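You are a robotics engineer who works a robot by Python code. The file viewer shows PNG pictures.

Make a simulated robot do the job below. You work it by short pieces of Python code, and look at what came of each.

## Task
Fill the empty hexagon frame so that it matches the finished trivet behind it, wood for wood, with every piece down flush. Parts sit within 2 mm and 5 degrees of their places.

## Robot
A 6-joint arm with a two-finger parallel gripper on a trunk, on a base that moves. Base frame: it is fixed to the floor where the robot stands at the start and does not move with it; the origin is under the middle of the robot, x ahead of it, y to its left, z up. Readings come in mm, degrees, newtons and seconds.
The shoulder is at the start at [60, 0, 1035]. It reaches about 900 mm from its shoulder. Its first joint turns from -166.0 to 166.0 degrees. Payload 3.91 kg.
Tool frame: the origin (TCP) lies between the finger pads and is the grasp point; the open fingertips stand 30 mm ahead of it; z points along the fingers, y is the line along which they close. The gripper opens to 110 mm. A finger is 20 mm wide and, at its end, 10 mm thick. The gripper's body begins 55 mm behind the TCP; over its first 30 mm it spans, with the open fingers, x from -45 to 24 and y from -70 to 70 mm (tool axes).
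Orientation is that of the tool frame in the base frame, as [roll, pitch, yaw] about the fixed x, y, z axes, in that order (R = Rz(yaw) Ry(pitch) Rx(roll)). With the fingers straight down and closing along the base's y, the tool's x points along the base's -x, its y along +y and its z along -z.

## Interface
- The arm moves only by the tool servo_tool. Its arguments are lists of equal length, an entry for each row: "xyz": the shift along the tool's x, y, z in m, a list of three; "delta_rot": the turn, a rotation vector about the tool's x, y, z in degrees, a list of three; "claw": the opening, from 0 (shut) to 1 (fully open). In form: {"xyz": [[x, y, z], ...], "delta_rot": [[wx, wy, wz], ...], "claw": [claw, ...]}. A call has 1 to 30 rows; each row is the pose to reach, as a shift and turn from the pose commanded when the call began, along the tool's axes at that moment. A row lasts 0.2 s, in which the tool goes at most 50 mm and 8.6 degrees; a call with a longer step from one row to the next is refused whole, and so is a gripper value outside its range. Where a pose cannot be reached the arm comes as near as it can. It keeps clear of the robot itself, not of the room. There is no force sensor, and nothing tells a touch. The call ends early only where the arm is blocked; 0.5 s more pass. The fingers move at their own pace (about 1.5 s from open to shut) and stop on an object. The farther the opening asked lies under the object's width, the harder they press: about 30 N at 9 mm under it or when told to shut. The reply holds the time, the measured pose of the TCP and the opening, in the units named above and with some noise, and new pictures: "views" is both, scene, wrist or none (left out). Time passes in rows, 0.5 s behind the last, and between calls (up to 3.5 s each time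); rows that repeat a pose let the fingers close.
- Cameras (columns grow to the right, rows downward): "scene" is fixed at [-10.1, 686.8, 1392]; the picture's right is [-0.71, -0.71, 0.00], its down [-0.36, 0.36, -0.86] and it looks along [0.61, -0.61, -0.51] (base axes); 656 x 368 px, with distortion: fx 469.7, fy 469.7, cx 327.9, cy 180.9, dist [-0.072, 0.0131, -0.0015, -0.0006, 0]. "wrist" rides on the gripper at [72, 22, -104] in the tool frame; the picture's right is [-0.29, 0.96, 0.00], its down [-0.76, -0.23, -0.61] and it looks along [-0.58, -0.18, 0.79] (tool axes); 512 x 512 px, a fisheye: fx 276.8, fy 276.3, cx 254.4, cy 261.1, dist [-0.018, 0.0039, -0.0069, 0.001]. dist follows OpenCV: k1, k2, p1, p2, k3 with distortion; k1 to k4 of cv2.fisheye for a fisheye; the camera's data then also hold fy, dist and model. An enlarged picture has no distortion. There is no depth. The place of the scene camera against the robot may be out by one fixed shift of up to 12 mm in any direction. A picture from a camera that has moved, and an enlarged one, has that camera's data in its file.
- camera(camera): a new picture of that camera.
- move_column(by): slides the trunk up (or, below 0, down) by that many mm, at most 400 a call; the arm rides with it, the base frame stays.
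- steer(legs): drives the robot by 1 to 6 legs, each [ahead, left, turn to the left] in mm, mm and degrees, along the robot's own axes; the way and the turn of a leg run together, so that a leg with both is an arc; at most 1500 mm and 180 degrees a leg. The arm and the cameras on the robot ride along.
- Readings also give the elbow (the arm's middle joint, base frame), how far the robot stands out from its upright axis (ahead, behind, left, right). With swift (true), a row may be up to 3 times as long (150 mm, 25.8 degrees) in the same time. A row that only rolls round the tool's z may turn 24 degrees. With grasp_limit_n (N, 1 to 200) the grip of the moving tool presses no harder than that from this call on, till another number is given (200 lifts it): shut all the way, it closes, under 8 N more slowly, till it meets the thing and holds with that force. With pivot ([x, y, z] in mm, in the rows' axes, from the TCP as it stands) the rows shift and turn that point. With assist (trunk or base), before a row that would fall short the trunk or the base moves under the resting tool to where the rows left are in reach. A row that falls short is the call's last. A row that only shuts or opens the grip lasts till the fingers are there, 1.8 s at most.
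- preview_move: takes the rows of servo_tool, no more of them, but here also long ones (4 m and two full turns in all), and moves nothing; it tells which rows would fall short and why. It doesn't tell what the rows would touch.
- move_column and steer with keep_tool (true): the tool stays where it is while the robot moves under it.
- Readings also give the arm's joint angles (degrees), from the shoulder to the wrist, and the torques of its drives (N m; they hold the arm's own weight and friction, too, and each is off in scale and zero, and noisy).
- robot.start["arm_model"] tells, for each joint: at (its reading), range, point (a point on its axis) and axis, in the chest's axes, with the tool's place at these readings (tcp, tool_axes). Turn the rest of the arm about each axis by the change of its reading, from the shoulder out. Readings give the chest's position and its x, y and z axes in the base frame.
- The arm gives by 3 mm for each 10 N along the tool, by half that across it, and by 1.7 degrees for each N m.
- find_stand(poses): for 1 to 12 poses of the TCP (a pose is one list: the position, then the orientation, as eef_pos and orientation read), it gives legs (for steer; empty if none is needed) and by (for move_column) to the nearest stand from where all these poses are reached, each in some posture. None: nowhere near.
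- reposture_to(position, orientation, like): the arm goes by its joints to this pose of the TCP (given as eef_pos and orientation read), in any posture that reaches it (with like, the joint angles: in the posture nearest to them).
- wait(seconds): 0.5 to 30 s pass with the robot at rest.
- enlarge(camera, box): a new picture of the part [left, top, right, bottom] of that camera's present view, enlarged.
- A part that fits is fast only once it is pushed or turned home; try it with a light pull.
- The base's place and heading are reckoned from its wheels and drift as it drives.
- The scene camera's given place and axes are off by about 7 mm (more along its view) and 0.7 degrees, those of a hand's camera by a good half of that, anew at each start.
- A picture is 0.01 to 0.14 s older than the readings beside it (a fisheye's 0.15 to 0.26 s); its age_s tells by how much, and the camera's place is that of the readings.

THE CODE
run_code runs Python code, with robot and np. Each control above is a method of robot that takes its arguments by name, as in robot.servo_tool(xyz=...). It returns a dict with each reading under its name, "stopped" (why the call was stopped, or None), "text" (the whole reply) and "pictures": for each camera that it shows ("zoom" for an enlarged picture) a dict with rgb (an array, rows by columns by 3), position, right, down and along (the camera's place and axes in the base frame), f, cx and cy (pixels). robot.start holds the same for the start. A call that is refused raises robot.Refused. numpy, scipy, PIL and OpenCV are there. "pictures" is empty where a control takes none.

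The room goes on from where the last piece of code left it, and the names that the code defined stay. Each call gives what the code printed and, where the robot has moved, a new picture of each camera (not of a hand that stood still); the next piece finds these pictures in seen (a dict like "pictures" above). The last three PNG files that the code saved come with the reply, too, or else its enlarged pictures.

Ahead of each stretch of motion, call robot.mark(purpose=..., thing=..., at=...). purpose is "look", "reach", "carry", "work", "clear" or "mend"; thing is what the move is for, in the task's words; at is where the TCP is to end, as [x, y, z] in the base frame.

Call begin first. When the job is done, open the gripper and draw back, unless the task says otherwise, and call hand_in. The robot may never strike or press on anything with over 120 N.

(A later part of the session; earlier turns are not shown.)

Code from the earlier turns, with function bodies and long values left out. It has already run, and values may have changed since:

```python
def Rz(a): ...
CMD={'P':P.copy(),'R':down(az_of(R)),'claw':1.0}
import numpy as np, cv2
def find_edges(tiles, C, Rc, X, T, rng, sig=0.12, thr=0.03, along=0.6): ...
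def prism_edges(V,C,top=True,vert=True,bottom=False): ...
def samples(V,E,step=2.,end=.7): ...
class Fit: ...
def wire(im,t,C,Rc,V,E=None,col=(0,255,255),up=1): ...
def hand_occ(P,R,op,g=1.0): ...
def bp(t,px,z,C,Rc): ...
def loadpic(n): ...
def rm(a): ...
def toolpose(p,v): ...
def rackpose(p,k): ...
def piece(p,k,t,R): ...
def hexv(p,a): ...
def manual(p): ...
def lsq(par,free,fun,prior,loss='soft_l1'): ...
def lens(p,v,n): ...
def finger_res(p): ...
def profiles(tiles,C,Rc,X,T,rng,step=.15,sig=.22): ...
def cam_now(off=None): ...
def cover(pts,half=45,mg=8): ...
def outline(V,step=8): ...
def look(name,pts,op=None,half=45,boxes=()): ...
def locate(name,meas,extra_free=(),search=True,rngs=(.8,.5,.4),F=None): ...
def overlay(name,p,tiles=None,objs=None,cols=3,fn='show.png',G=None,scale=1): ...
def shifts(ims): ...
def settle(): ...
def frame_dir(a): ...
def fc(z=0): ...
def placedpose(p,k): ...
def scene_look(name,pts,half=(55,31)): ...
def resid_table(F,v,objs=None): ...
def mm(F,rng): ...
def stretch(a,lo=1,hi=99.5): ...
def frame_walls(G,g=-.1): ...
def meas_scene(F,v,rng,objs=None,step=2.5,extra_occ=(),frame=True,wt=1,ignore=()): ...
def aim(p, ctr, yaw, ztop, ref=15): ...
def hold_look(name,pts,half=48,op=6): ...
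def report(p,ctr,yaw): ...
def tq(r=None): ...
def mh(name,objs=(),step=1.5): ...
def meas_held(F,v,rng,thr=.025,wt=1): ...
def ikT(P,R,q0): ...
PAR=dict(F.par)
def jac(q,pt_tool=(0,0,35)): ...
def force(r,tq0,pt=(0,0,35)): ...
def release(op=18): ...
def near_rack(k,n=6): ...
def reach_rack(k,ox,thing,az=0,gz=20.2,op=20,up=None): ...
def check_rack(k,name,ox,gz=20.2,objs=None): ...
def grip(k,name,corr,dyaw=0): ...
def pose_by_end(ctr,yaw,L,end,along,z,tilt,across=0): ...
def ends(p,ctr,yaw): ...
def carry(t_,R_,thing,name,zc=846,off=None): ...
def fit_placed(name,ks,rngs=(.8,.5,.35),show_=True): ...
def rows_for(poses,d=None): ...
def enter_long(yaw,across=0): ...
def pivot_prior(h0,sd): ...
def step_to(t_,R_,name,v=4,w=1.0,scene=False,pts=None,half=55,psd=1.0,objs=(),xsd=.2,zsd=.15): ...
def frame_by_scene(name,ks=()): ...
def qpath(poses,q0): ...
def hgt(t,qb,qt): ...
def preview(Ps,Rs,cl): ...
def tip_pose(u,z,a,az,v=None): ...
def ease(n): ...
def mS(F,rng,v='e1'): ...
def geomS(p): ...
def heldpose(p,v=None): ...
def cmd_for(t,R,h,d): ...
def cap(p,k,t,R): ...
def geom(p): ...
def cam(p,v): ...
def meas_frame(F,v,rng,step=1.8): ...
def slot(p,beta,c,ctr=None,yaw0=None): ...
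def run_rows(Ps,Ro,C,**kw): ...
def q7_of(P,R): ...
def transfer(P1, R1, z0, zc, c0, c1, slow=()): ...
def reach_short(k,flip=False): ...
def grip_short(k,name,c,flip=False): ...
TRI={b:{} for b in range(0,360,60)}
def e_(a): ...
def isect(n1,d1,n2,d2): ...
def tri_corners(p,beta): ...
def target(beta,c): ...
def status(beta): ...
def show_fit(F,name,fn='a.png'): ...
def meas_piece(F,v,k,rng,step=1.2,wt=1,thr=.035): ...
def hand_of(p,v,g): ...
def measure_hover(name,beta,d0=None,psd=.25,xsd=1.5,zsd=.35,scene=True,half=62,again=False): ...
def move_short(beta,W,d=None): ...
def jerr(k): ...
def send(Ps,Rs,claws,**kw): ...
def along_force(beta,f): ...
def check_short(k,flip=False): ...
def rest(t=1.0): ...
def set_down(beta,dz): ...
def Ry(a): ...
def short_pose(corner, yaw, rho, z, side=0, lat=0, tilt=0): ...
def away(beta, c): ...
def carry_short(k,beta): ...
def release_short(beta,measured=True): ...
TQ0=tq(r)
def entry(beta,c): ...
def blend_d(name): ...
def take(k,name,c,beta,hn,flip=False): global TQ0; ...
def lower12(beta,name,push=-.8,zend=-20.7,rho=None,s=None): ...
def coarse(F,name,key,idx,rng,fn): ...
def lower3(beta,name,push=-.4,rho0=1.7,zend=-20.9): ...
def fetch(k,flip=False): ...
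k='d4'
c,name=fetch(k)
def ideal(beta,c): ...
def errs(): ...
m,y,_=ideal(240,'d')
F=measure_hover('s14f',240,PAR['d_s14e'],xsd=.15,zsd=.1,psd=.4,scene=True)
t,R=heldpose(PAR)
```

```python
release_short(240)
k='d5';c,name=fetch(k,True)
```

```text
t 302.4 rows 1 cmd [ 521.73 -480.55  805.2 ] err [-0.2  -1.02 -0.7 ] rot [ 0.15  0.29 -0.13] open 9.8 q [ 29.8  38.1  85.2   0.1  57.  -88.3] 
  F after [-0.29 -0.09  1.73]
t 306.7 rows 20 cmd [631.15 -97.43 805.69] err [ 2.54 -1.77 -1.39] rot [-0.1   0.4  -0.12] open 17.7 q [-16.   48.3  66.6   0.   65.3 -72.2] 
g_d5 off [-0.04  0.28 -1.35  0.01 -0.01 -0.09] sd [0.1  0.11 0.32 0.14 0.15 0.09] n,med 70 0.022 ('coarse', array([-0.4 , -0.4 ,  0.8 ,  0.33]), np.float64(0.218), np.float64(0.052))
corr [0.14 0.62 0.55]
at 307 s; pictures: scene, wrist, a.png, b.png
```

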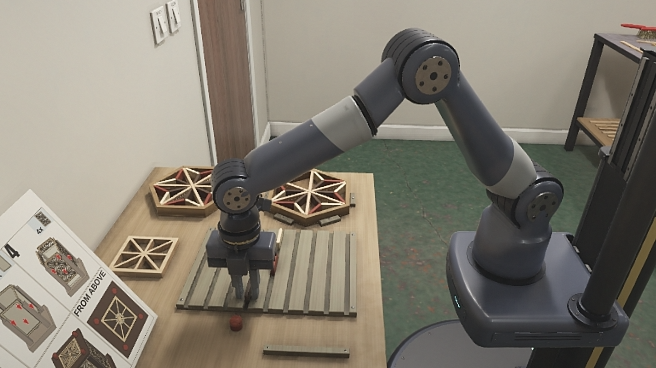

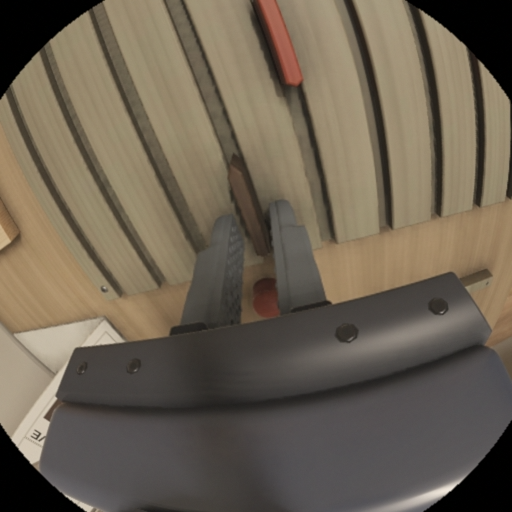

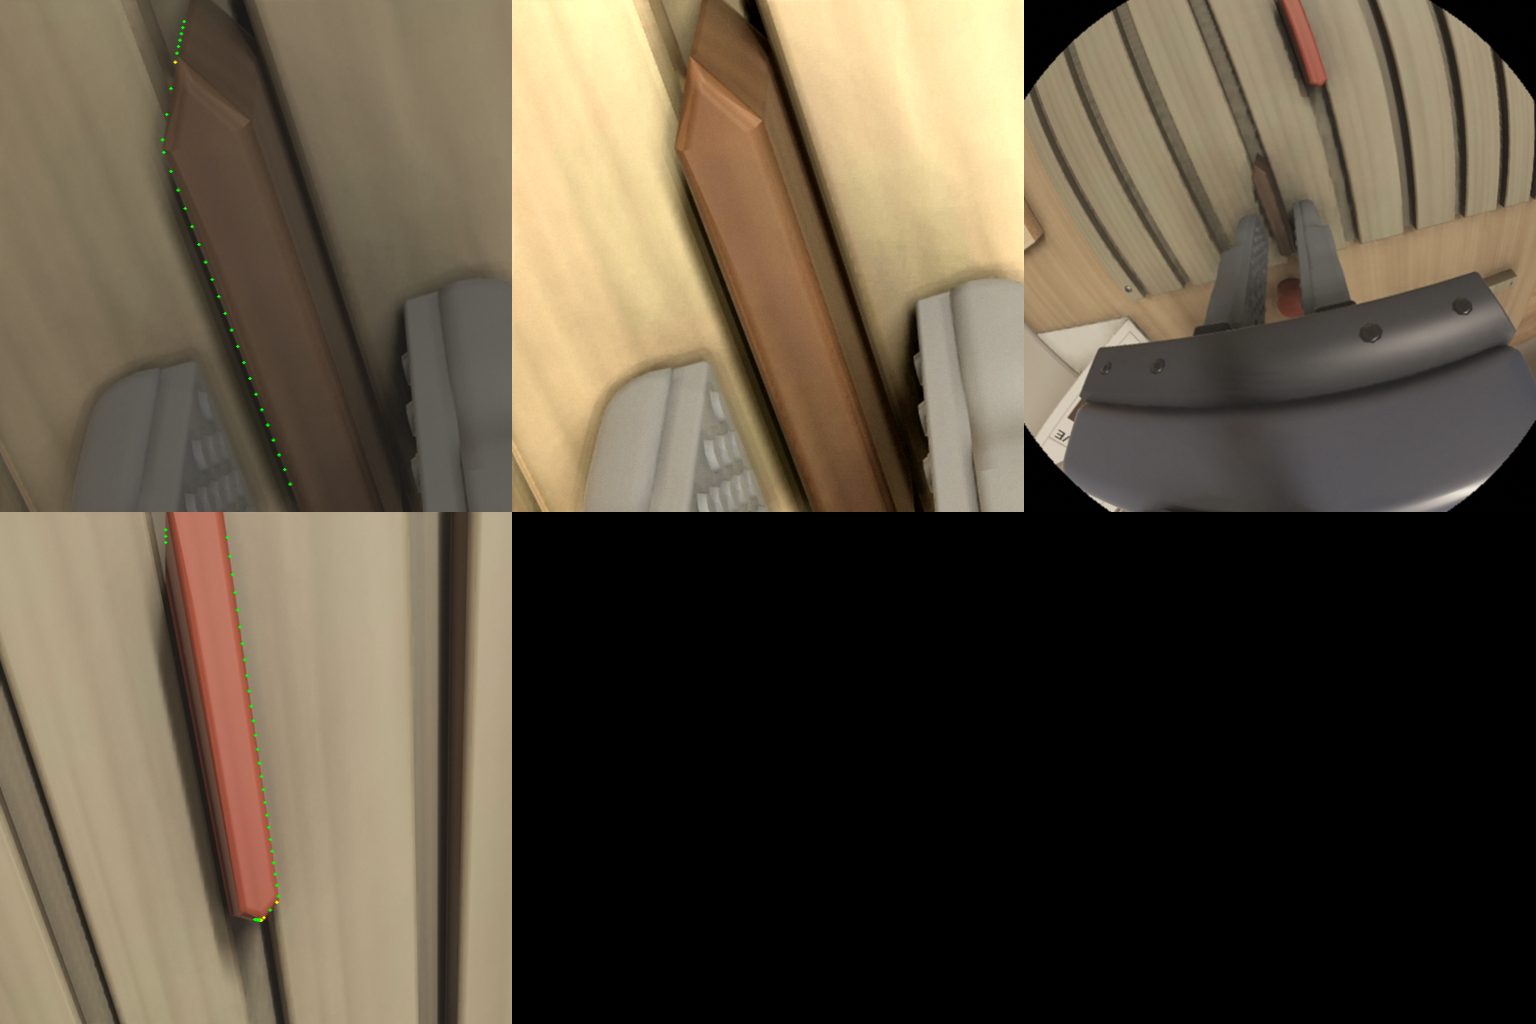

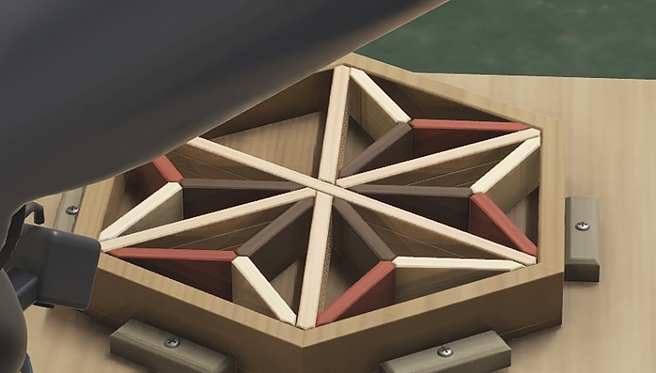

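```python
F=take(k,name,c,300,'s15',True)
```

```text
t 308.0 rows 1 cmd [631.15 -97.43 805.69] err [-0.23 -1.56 -2.39] rot [-0.1  -0.3  -0.12] open 5.9 q [-16.1  48.   67.   -0.2  64.7 -72. ] 
t 313.3 rows 26 cmd [ 567.51 -482.34  828.01] err [ 1.44 -1.55 -0.51] rot [-0.1   0.07  0.04] open 5.9 q [27.4 41.1 75.2  0.  63.5 34.3] 
s15 d [-0.77 -0.75 -1.43  0.03  0.1  -0.09] h [13.03  0.05 19.61  0.07 -0.04 -0.15] dh [ 0.85 -0.13 -0.03 -0.05 -0.04  0.07] sd [0.07 0.2  0.21] 1158 0.043 tiles 13 coarse 0.156 0.046
  sharp [ 1.02 -0.94  2.6 ] blunt [ 0.21 -1.16  2.61] Rr 53.22 roll,pitch [ 0.07 -0.01]
at 314 s; pictures: scene, wrist, a.png
```

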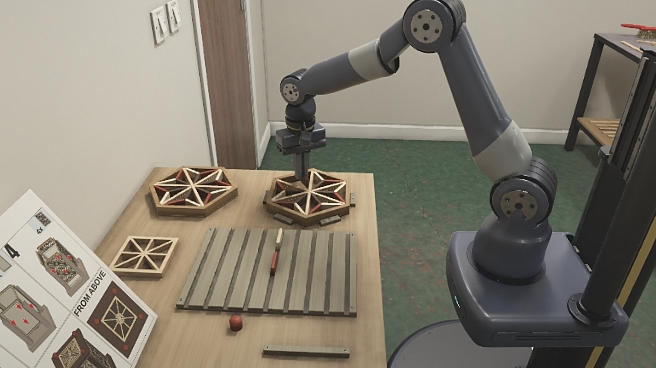

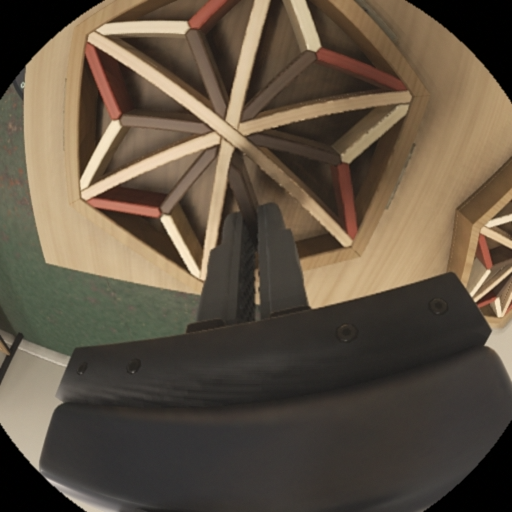

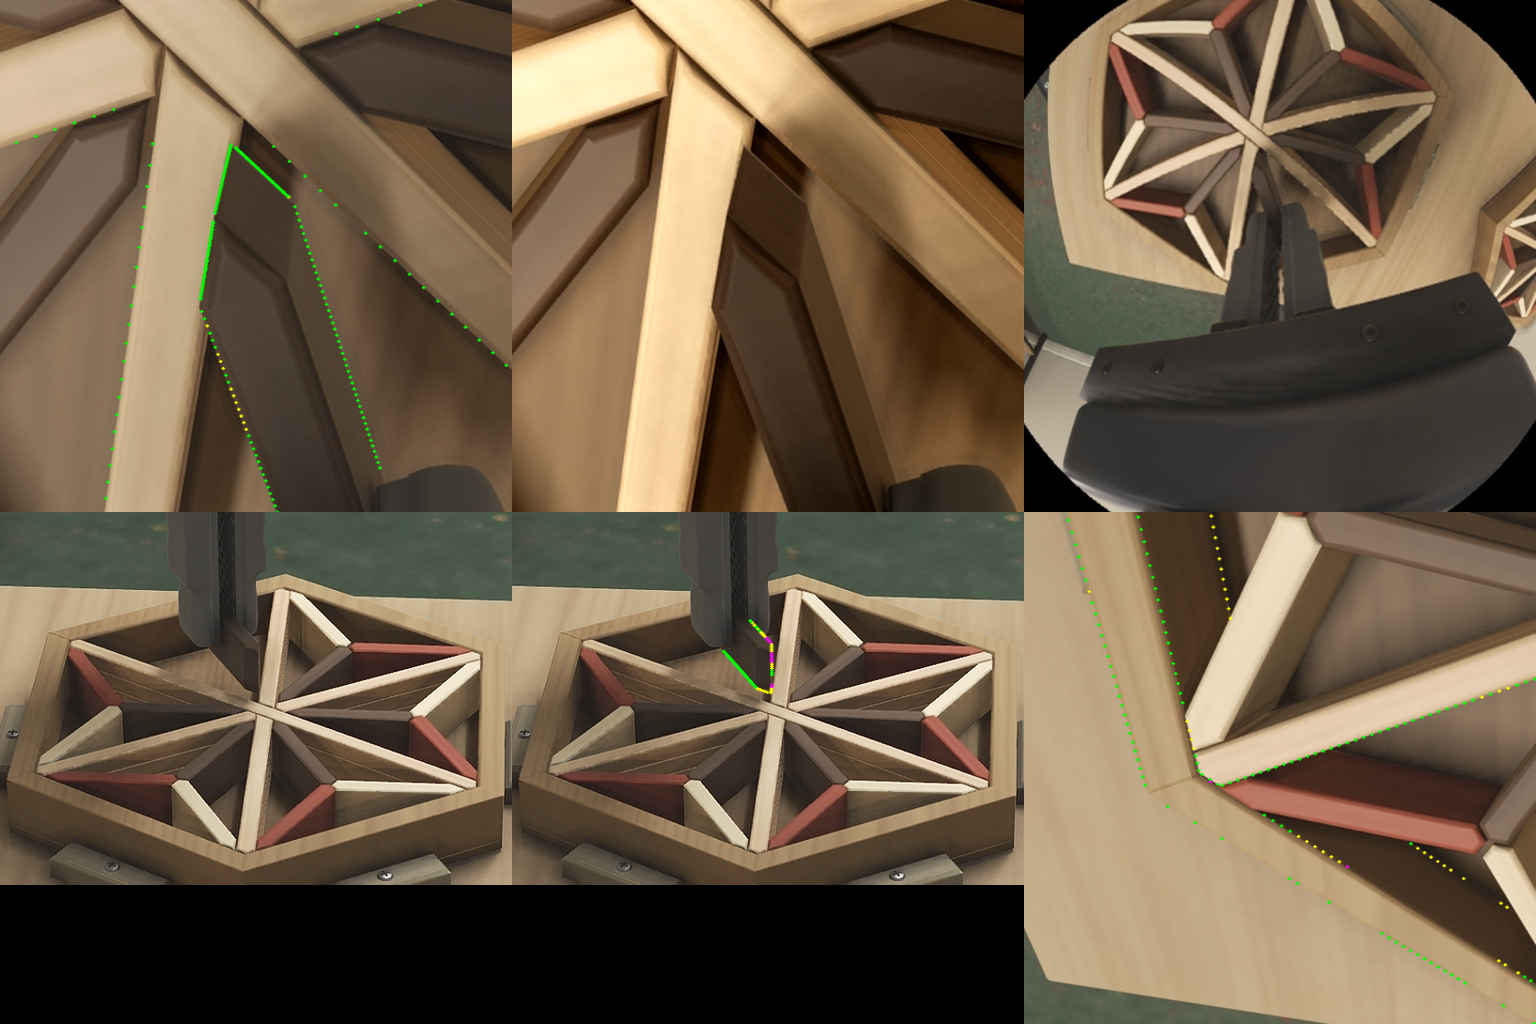

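```python
F=lower12(300,'s15',rho=2.2)
```

```text
t 316.2 rows 11 cmd [ 567.6  -480.2   804.59] err [ 0.07 -2.27  1.41] rot [-0.07  0.01 -0.2 ] open 5.9 q [27.3 42.8 76.6  0.  60.4 34.4] 
  F [ 0.73 -0.1   1.93]
along,lat,z force [0.85 1.06 0.18]
s15e d [-0.86 -1.14 -0.25  0.06  0.11 -0.34] h [13.32 -0.02 19.66 -0.06 -0.19 -0.34] dh [ 0.28 -0.07  0.05 -0.13 -0.16 -0.19] sd [0.09 0.12 0.35] 906 0.042 tiles 13 coarse 0.148 0.047
  sharp [ -0.38   0.02 -19.74] blunt [ -1.44   0.03 -19.62] Rr 53.47 roll,pitch [ 0.14 -0.13]
at 317 s; pictures: scene, wrist, a.png
```

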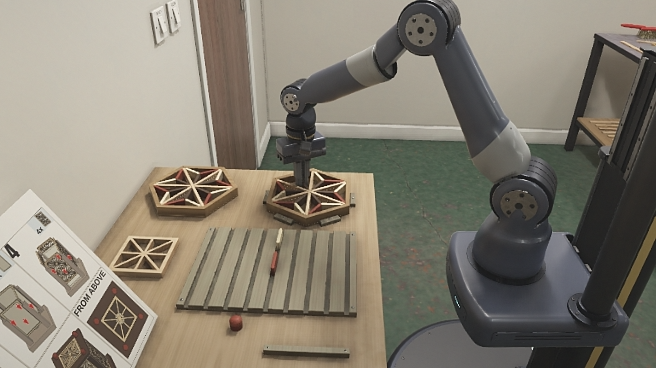

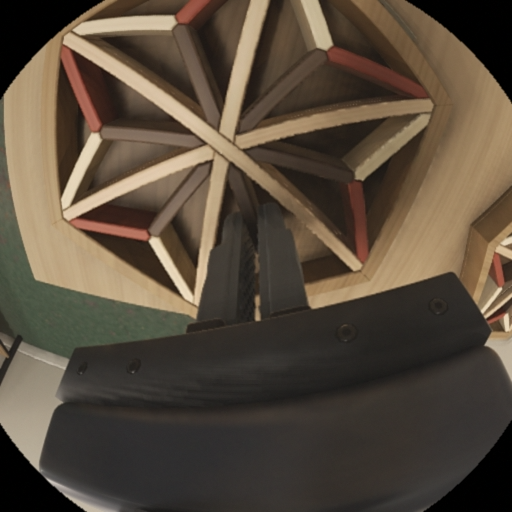

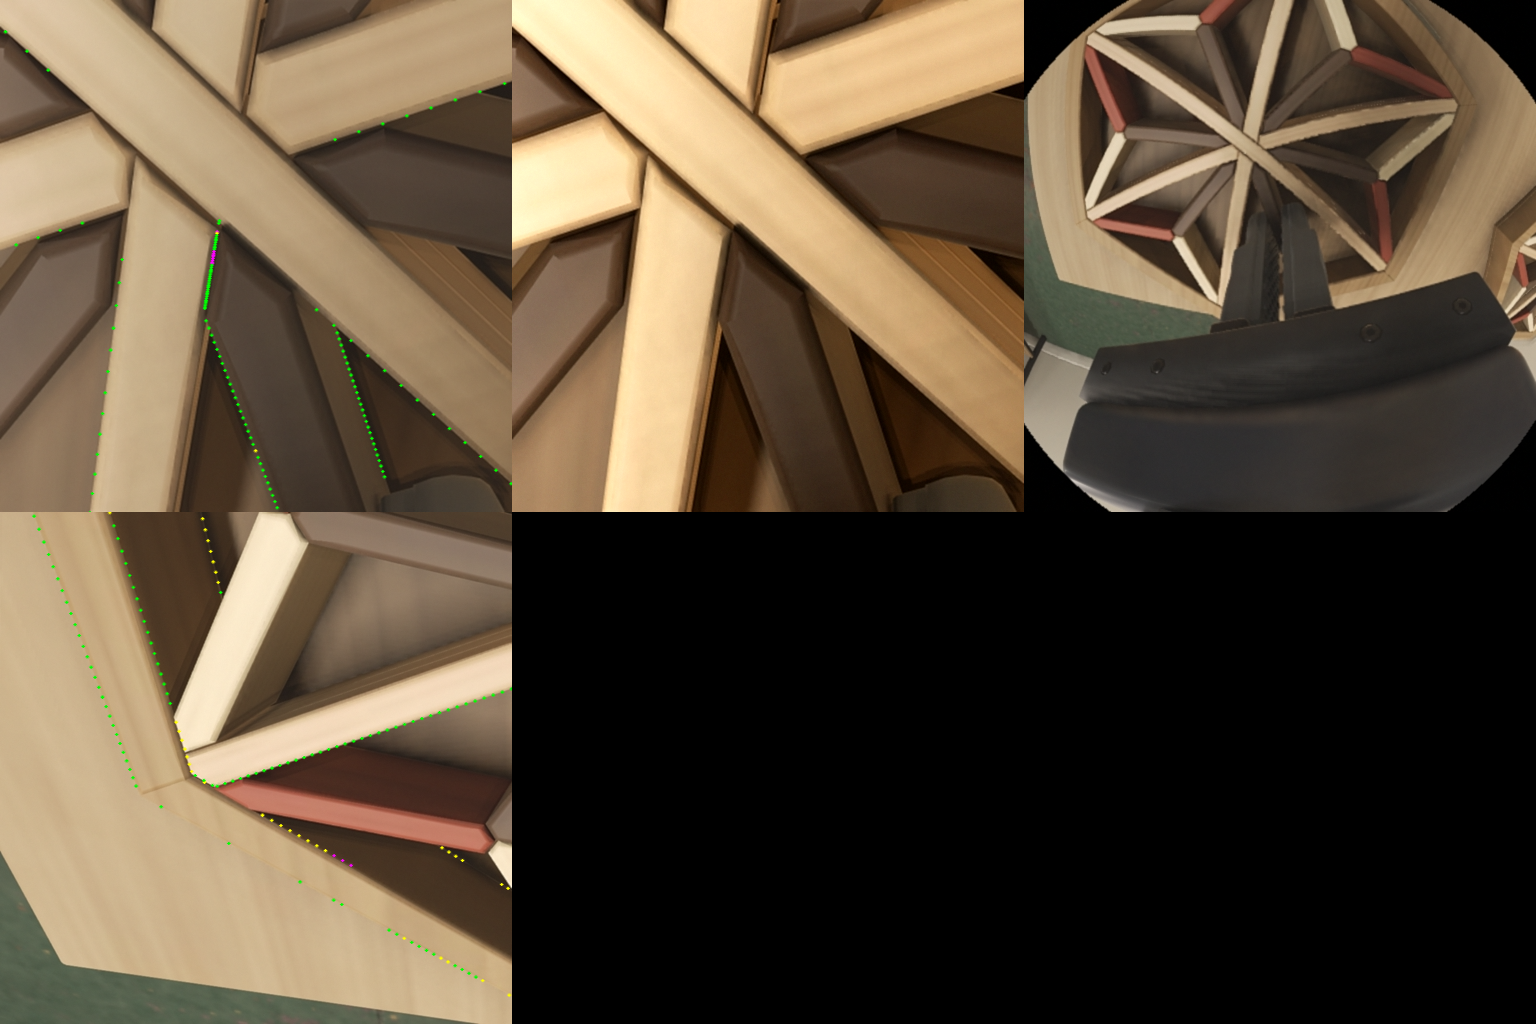

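```python
P=CMD['P']+[0,0,-1.1];r=send([P,P],[CMD['R']]*2,[0,0],views='none');print(force(r,TQ0))
release_short(300)
k='r4';c,name=fetch(k)
```

```text
t 317.3 rows 2 cmd [ 567.6  -480.2   803.49] err [ 0.13 -2.06  0.81] rot [-0.12  0.09 -0.1 ] open 5.9 q [27.2 43.  76.5 -0.1 60.3 34.5] 
[-0.3  -2.11  1.3 ]
t 317.9 rows 1 cmd [ 567.6  -480.2   803.49] err [-0.57 -2.23 -0.29] rot [-0.08  0.23 -0.1 ] open 9.8 q [27.2 43.1 76.6 -0.1 60.3 34.4] 
  F after [0.18 0.05 0.66]
t 321.8 rows 18 cmd [ 594.37 -174.46  805.59] err [ 1.46 -0.86  0.31] rot [0.1  0.2  0.08] open 17.5 q [ -8.8  41.   79.8   0.2  59.2 100.3] 
g_r4 off [-0.08  1.59 -0.76  0.01  0.01  0.03] sd [0.14 0.39 0.58 0.15 0.15 0.25] n,med 22 0.009 ('coarse', array([0.  , 1.6 , 1.6 , 0.33]), np.float64(0.318), np.float64(0.045))
corr [ 0.36 -0.59  0.06]
at 322 s; pictures: scene, wrist, a.png, b.png
```

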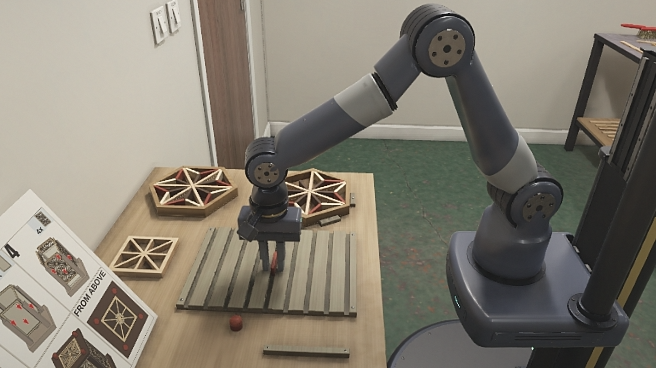

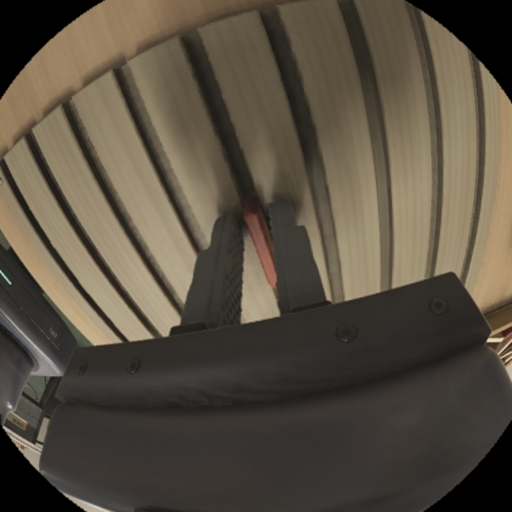

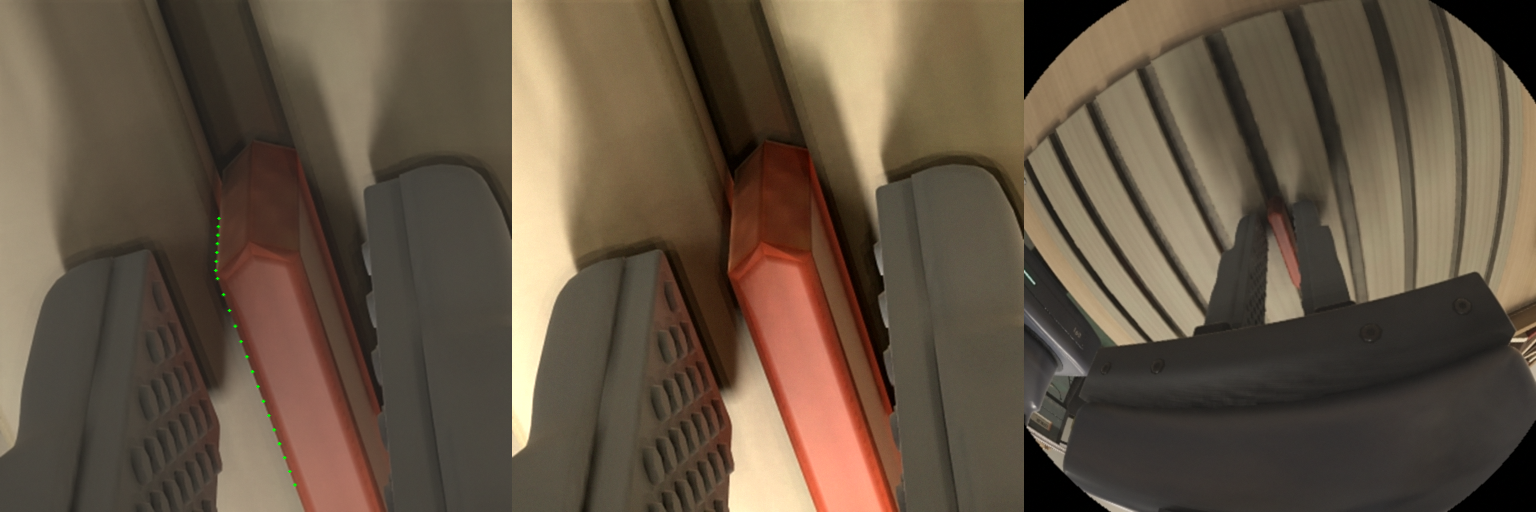

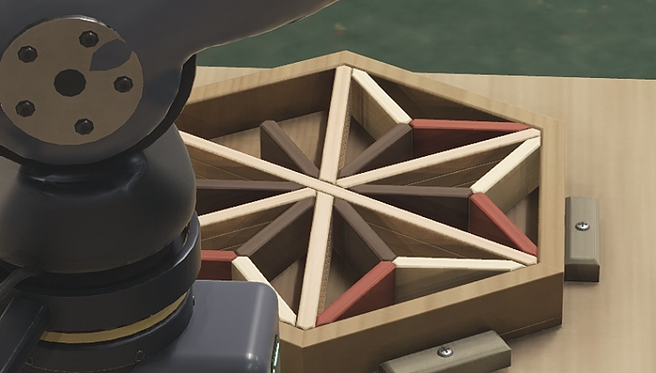

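```python
F=take(k,name,c+[0,-.5,0],300,'s16')
```

```text
t 323.0 rows 2 cmd [ 594.74 -175.55  805.59] err [ 1.73 -1.15 -0.49] rot [0.1  0.2  0.08] open 5.7 q [ -8.6  41.1  79.7   0.2  59.3 100.1] 
t 326.5 rows 16 cmd [ 568.1  -505.88  828.51] err [ 0.02 -1.5   0.79] rot [ 0.26 -0.05 -0.2 ] open 5.7 q [29.9 42.6 72.3  0.3 64.9 94.3] 
s16 d [-0.43 -1.52 -0.56  0.3  -0.14 -0.37] h [-12.09   0.1   20.24   0.15   0.01  -0.25] dh [ 0.21 -0.08  0.1   0.03  0.01 -0.03] sd [0.11 0.23 0.24] 1139 0.039 tiles 11 coarse 0.166 0.05
  sharp [0.72 0.16 3.08] blunt [-0.65 -2.25  3.44] Rr 53.72 roll,pitch [-0.01 -0.4 ]
  nb d5 sharp [ 0.28 -0.07] blunt [-0.88  0.05]
at 327 s; pictures: scene, wrist, a.png
```

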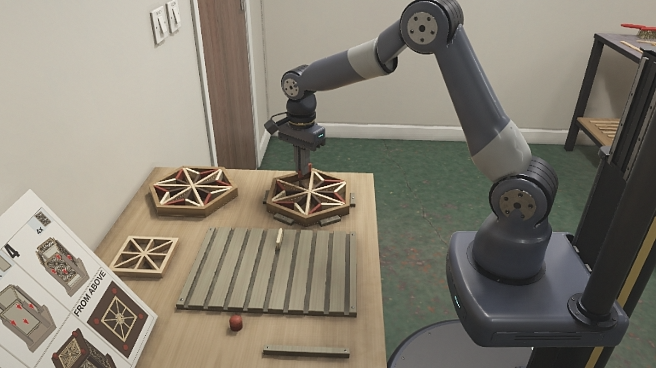

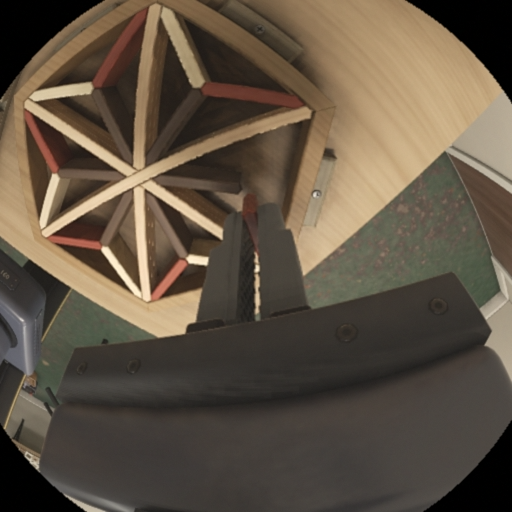

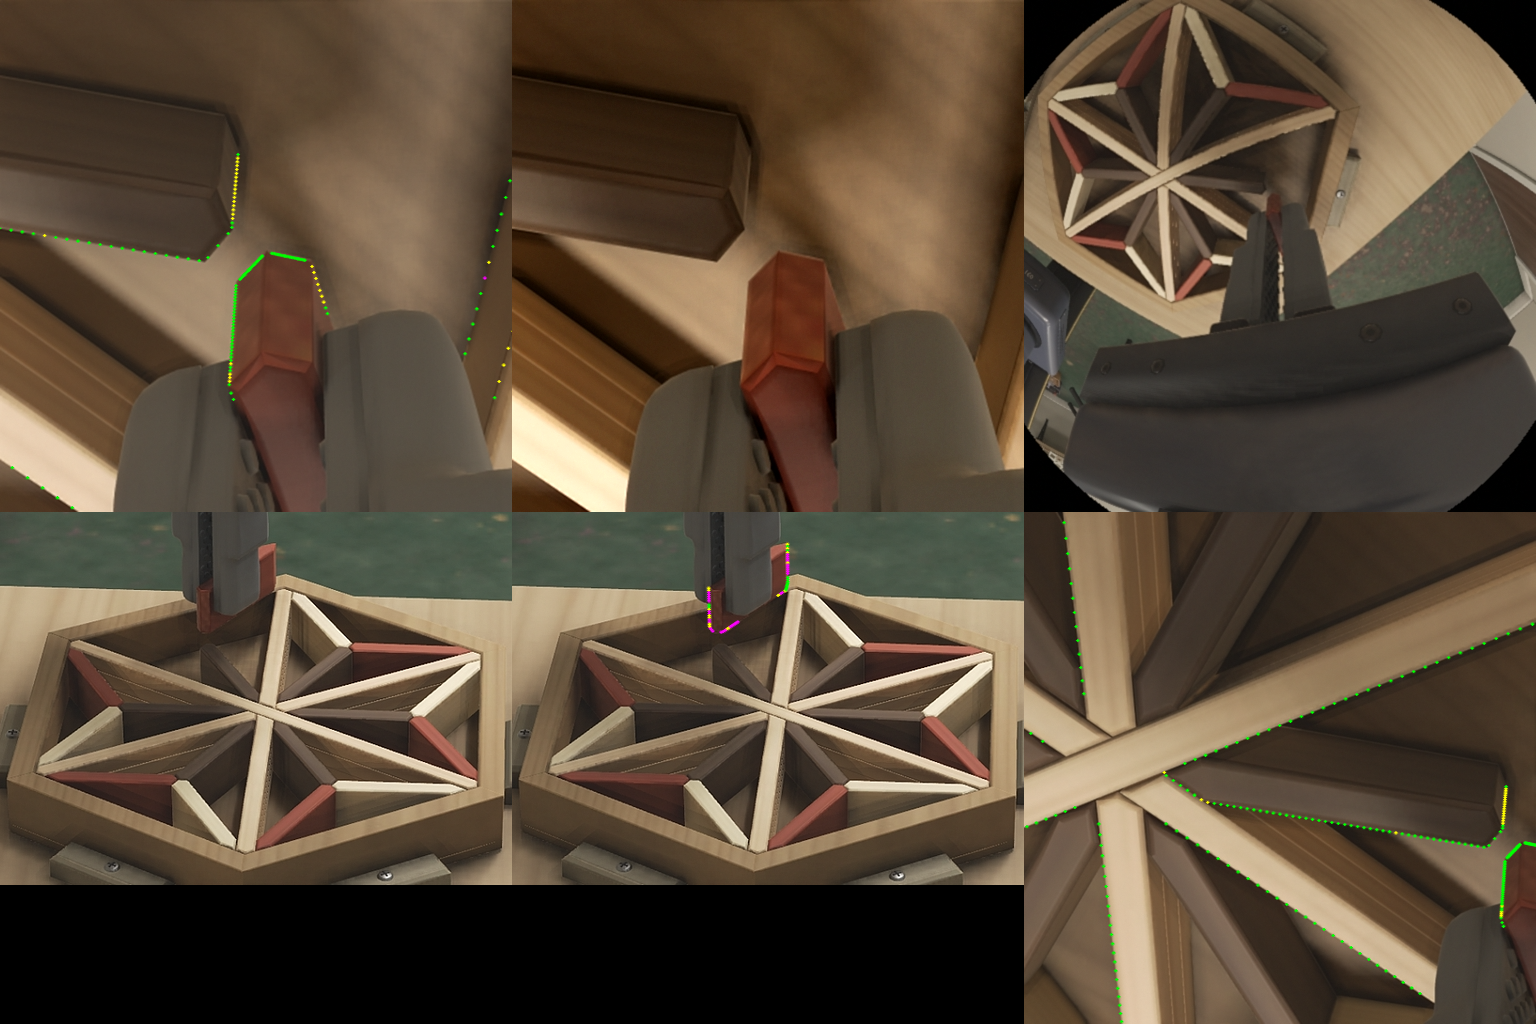

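```python
F=lower12(300,'s16',rho=1.8,s=2.2,zend=-20.9)
```

```text
t 329.3 rows 11 cmd [ 566.13 -506.12  804.59] err [ 1.09 -1.52 -0.39] rot [ 0.22  0.09 -0.33] open 5.7 q [29.7 44.4 73.7 -0.3 61.7 92.1] 
  F [-0.17  0.2   1.03]
along,lat,z force [ 0.14 -0.03  0.32]
s16e d [ 0.12 -0.58 -0.44  0.25 -0.04 -0.34] h [-11.94   0.15  20.32   0.1    0.18  -0.21] dh [ 0.16  0.06  0.07 -0.05  0.17  0.04] sd [0.1  0.12 0.36] 993 0.028 tiles 13 coarse 0.185 0.049
  sharp [  0.66  -0.15 -20.55] blunt [ -0.72  -0.13 -20.48] Rr 53.79 roll,pitch [ 0.01 -0.07]
  nb d5 sharp [ 0.47 -0.12] blunt [-0.7   0.19]
at 330 s; pictures: scene, wrist, a.png
```

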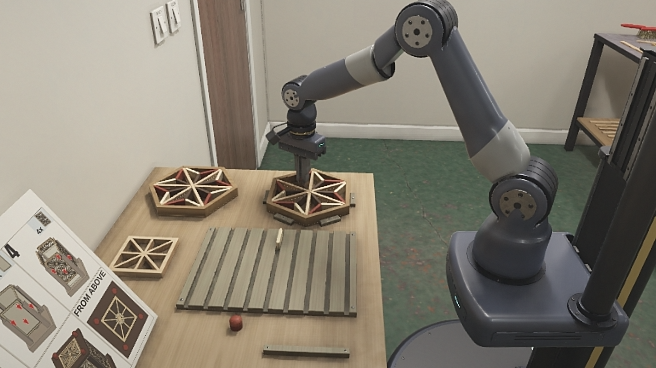

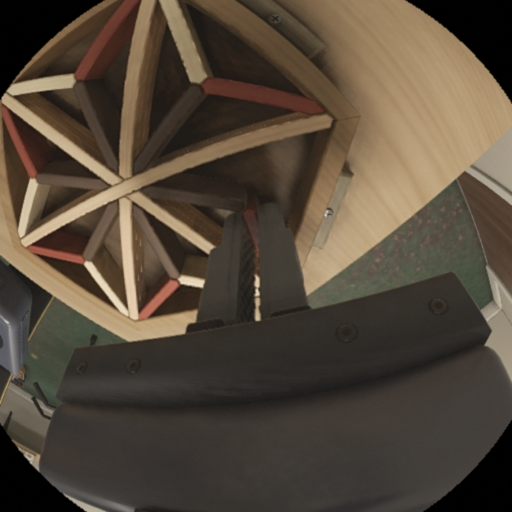

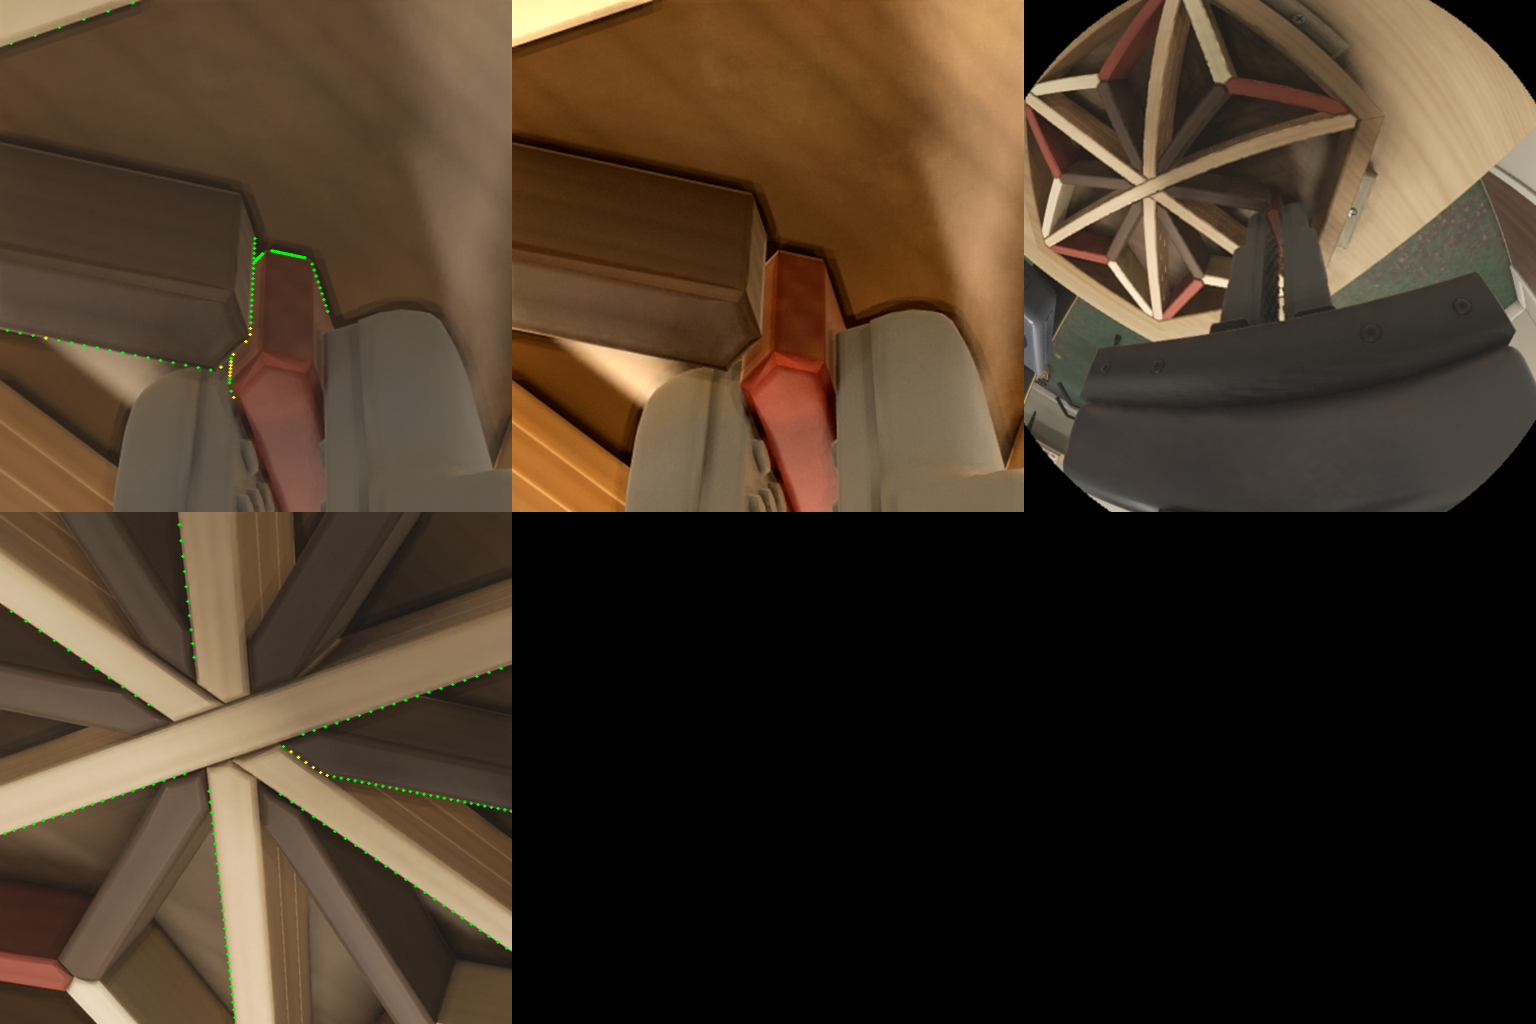

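```python
release_short(300)
k='w4';c,name=fetch(k)
```

```text
t 330.5 rows 1 cmd [ 566.13 -506.12  804.59] err [ 0.75 -1.75  0.01] rot [ 0.22  0.09 -0.33] open 9.9 q [29.7 44.4 73.7 -0.3 61.8 92.1] 
  F after [ 0.03 -0.03  0.31]
t 333.8 rows 16 cmd [ 595.05 -250.9   805.59] err [-0.85 -0.06 -0.59] rot [ 0.1  -0.   -0.32] open 17.8 q [ 0.2 39.9 81.8  0.2 58.1 91.7] 
g_w4 off [-0.87  0.66 -0.72 -0.    0.   -0.06] sd [0.15 0.41 0.58 0.15 0.15 0.26] n,med 21 0.011 ('coarse', array([-0.4 , -0.8 ,  0.  ,  0.33]), np.float64(0.263), np.float64(0.042))
corr [ 0.25 -0.26  0.02]
at 334 s; pictures: scene, wrist, a.png, b.png
```

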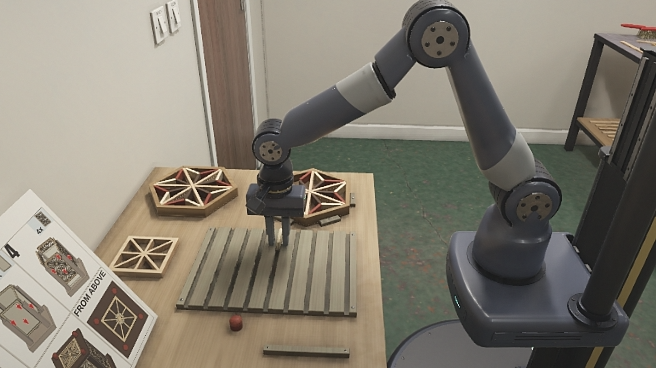

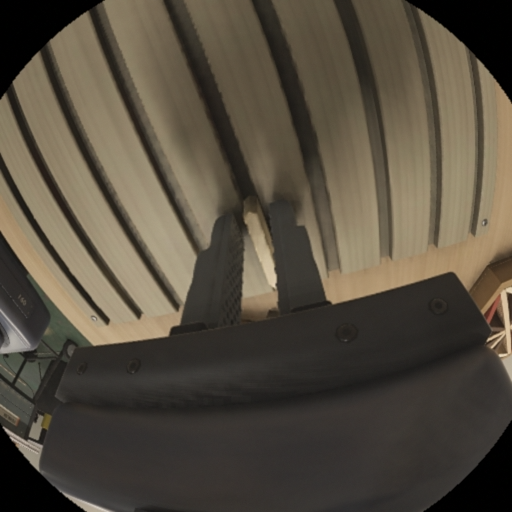

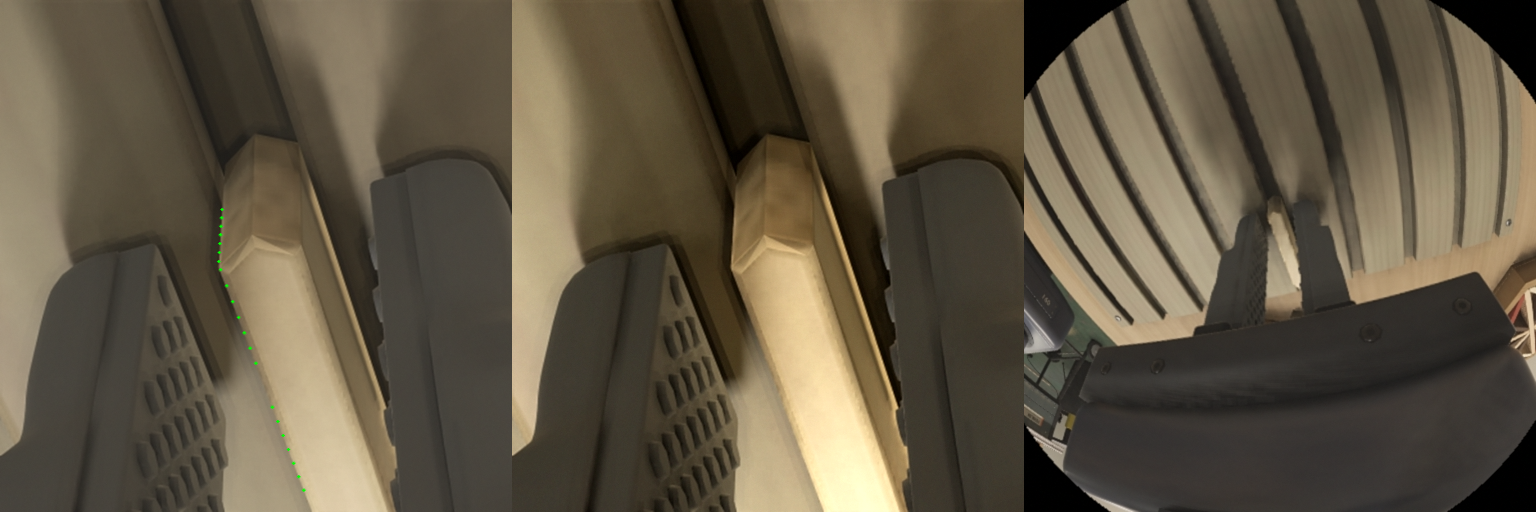

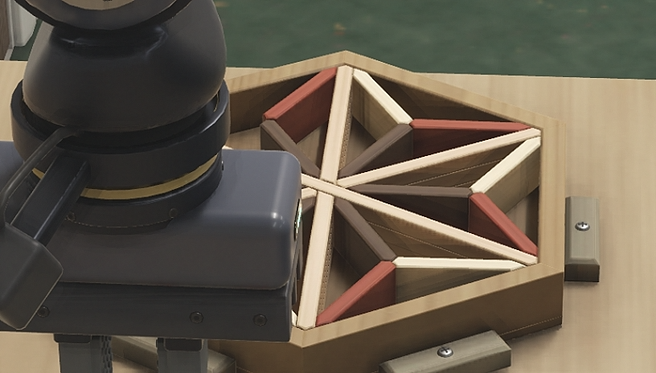

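```python
F=take(k,name,c,300,'s17')
```

```text
t 335.1 rows 1 cmd [ 595.05 -250.9   805.59] err [-0.09 -1.01  1.11] rot [ 0.1  -0.1  -0.32] open 6.0 q [ 0.3 39.9 81.8  0.1 58.1 91.6] 
t 339.0 rows 18 cmd [ 589.88 -493.67  831.82] err [ 1.34 -0.32 -1.12] rot [-0.2   0.2  -0.07] open 6.0 q [ 26.5  46.8  64.5  -2.2  73.3 -23.9] 
s17 d [ 0.18  0.05 -1.5  -0.13  0.32 -0.23] h [-13.18   0.01  20.17   0.2   -0.    -0.36] dh [-0.13 -0.17 -0.01  0.08 -0.   -0.14] sd [0.08 0.16 0.22] 1138 0.048 tiles 11 coarse 0.158 0.052
  sharp [ 1.69 -0.06  2.36] blunt [ 0.22 -0.25  7.13] Rr 53.66 roll,pitch [ 0.2  -5.22]
  nb d5 sharp [0.36 0.09] blunt [-0.7   0.46]
  nb r4 sharp [ 0.61 -0.16] blunt [-0.73 -0.02]
at 340 s; pictures: scene, wrist, a.png
```

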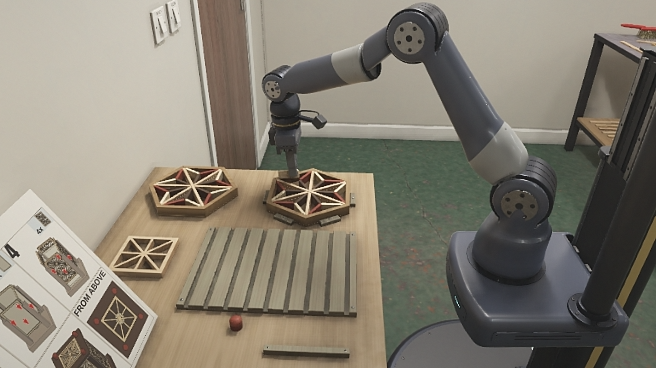

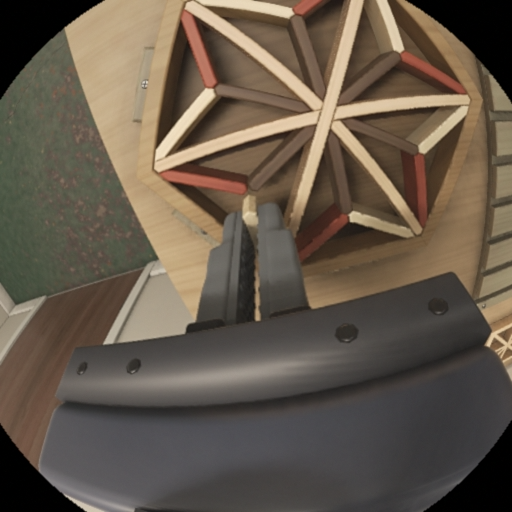

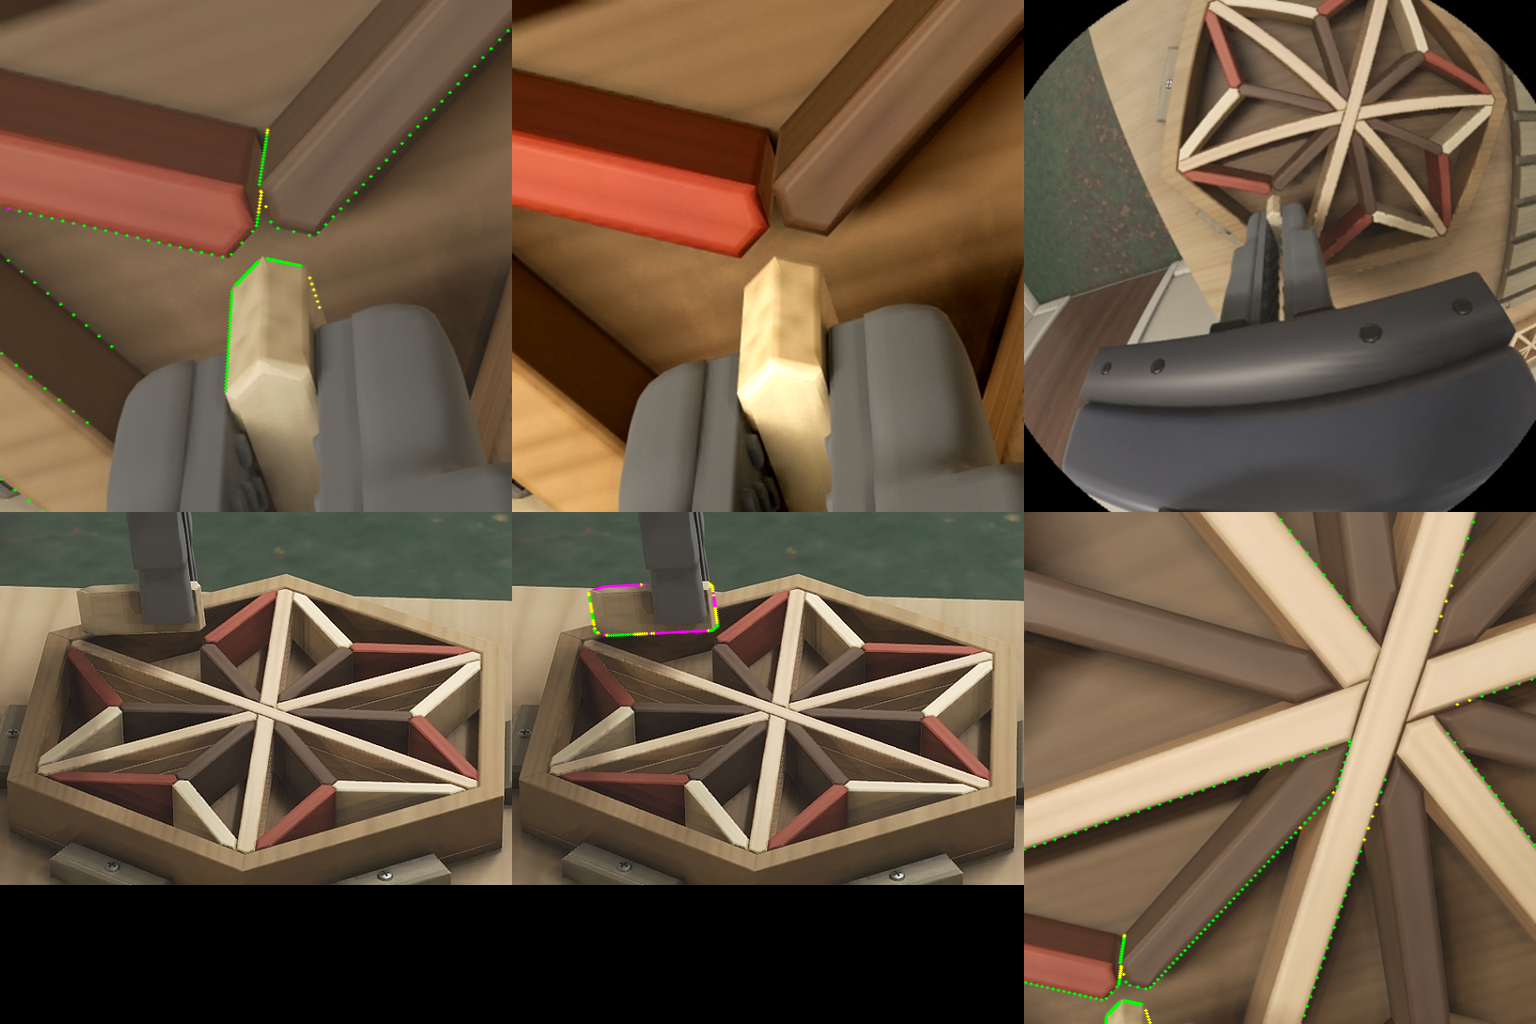

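```python
F=lower3(300,'s17',rho0=1.6,push=-.4,zend=-21.0)
```

```text
t 341.7 rows 9 cmd [ 588.21 -494.    820.41] err [ 0.94 -2.43 -0.41] rot [0.07 0.11 0.01] open 6.0 q [ 27.7  45.1  69.5   0.3  65.7 -26.3] 
  F [0.01 0.18 0.98]
entered: along,lat,z force [ 0.47 -0.16  0.88]
t 343.5 rows 6 cmd [ 587.72 -494.    804.89] err [-0.62 -1.26  1.91] rot [0.17 0.11 0.02] open 6.0 q [ 27.7  46.1  70.6   0.6  63.2 -26.4] 
  F [-0.31  0.11  1.28]
along,lat,z force [ 0.39 -0.03  1.18]
s17e d [-0.75  0.32 -0.44  0.16  0.25 -0.02] h [-13.18   0.01  20.17   0.2    0.    -0.36] dh [-0.    0.01  0.    0.    0.    0.  ] sd [0.14 0.14 0.4 ] 794 0.032 tiles 13 coarse 0.163 0.05
  sharp [  1.36  -0.35 -20.05] blunt [ -0.1   -0.25 -20.1 ] Rr 53.87 roll,pitch [-0.29  0.06]
  nb d5 sharp [0.36 0.26] blunt [-0.77 -0.35]
  nb r4 sharp [ 0.29 -0.04] blunt [-1.17  0.03]
at 344 s; pictures: scene, wrist, a.png
```

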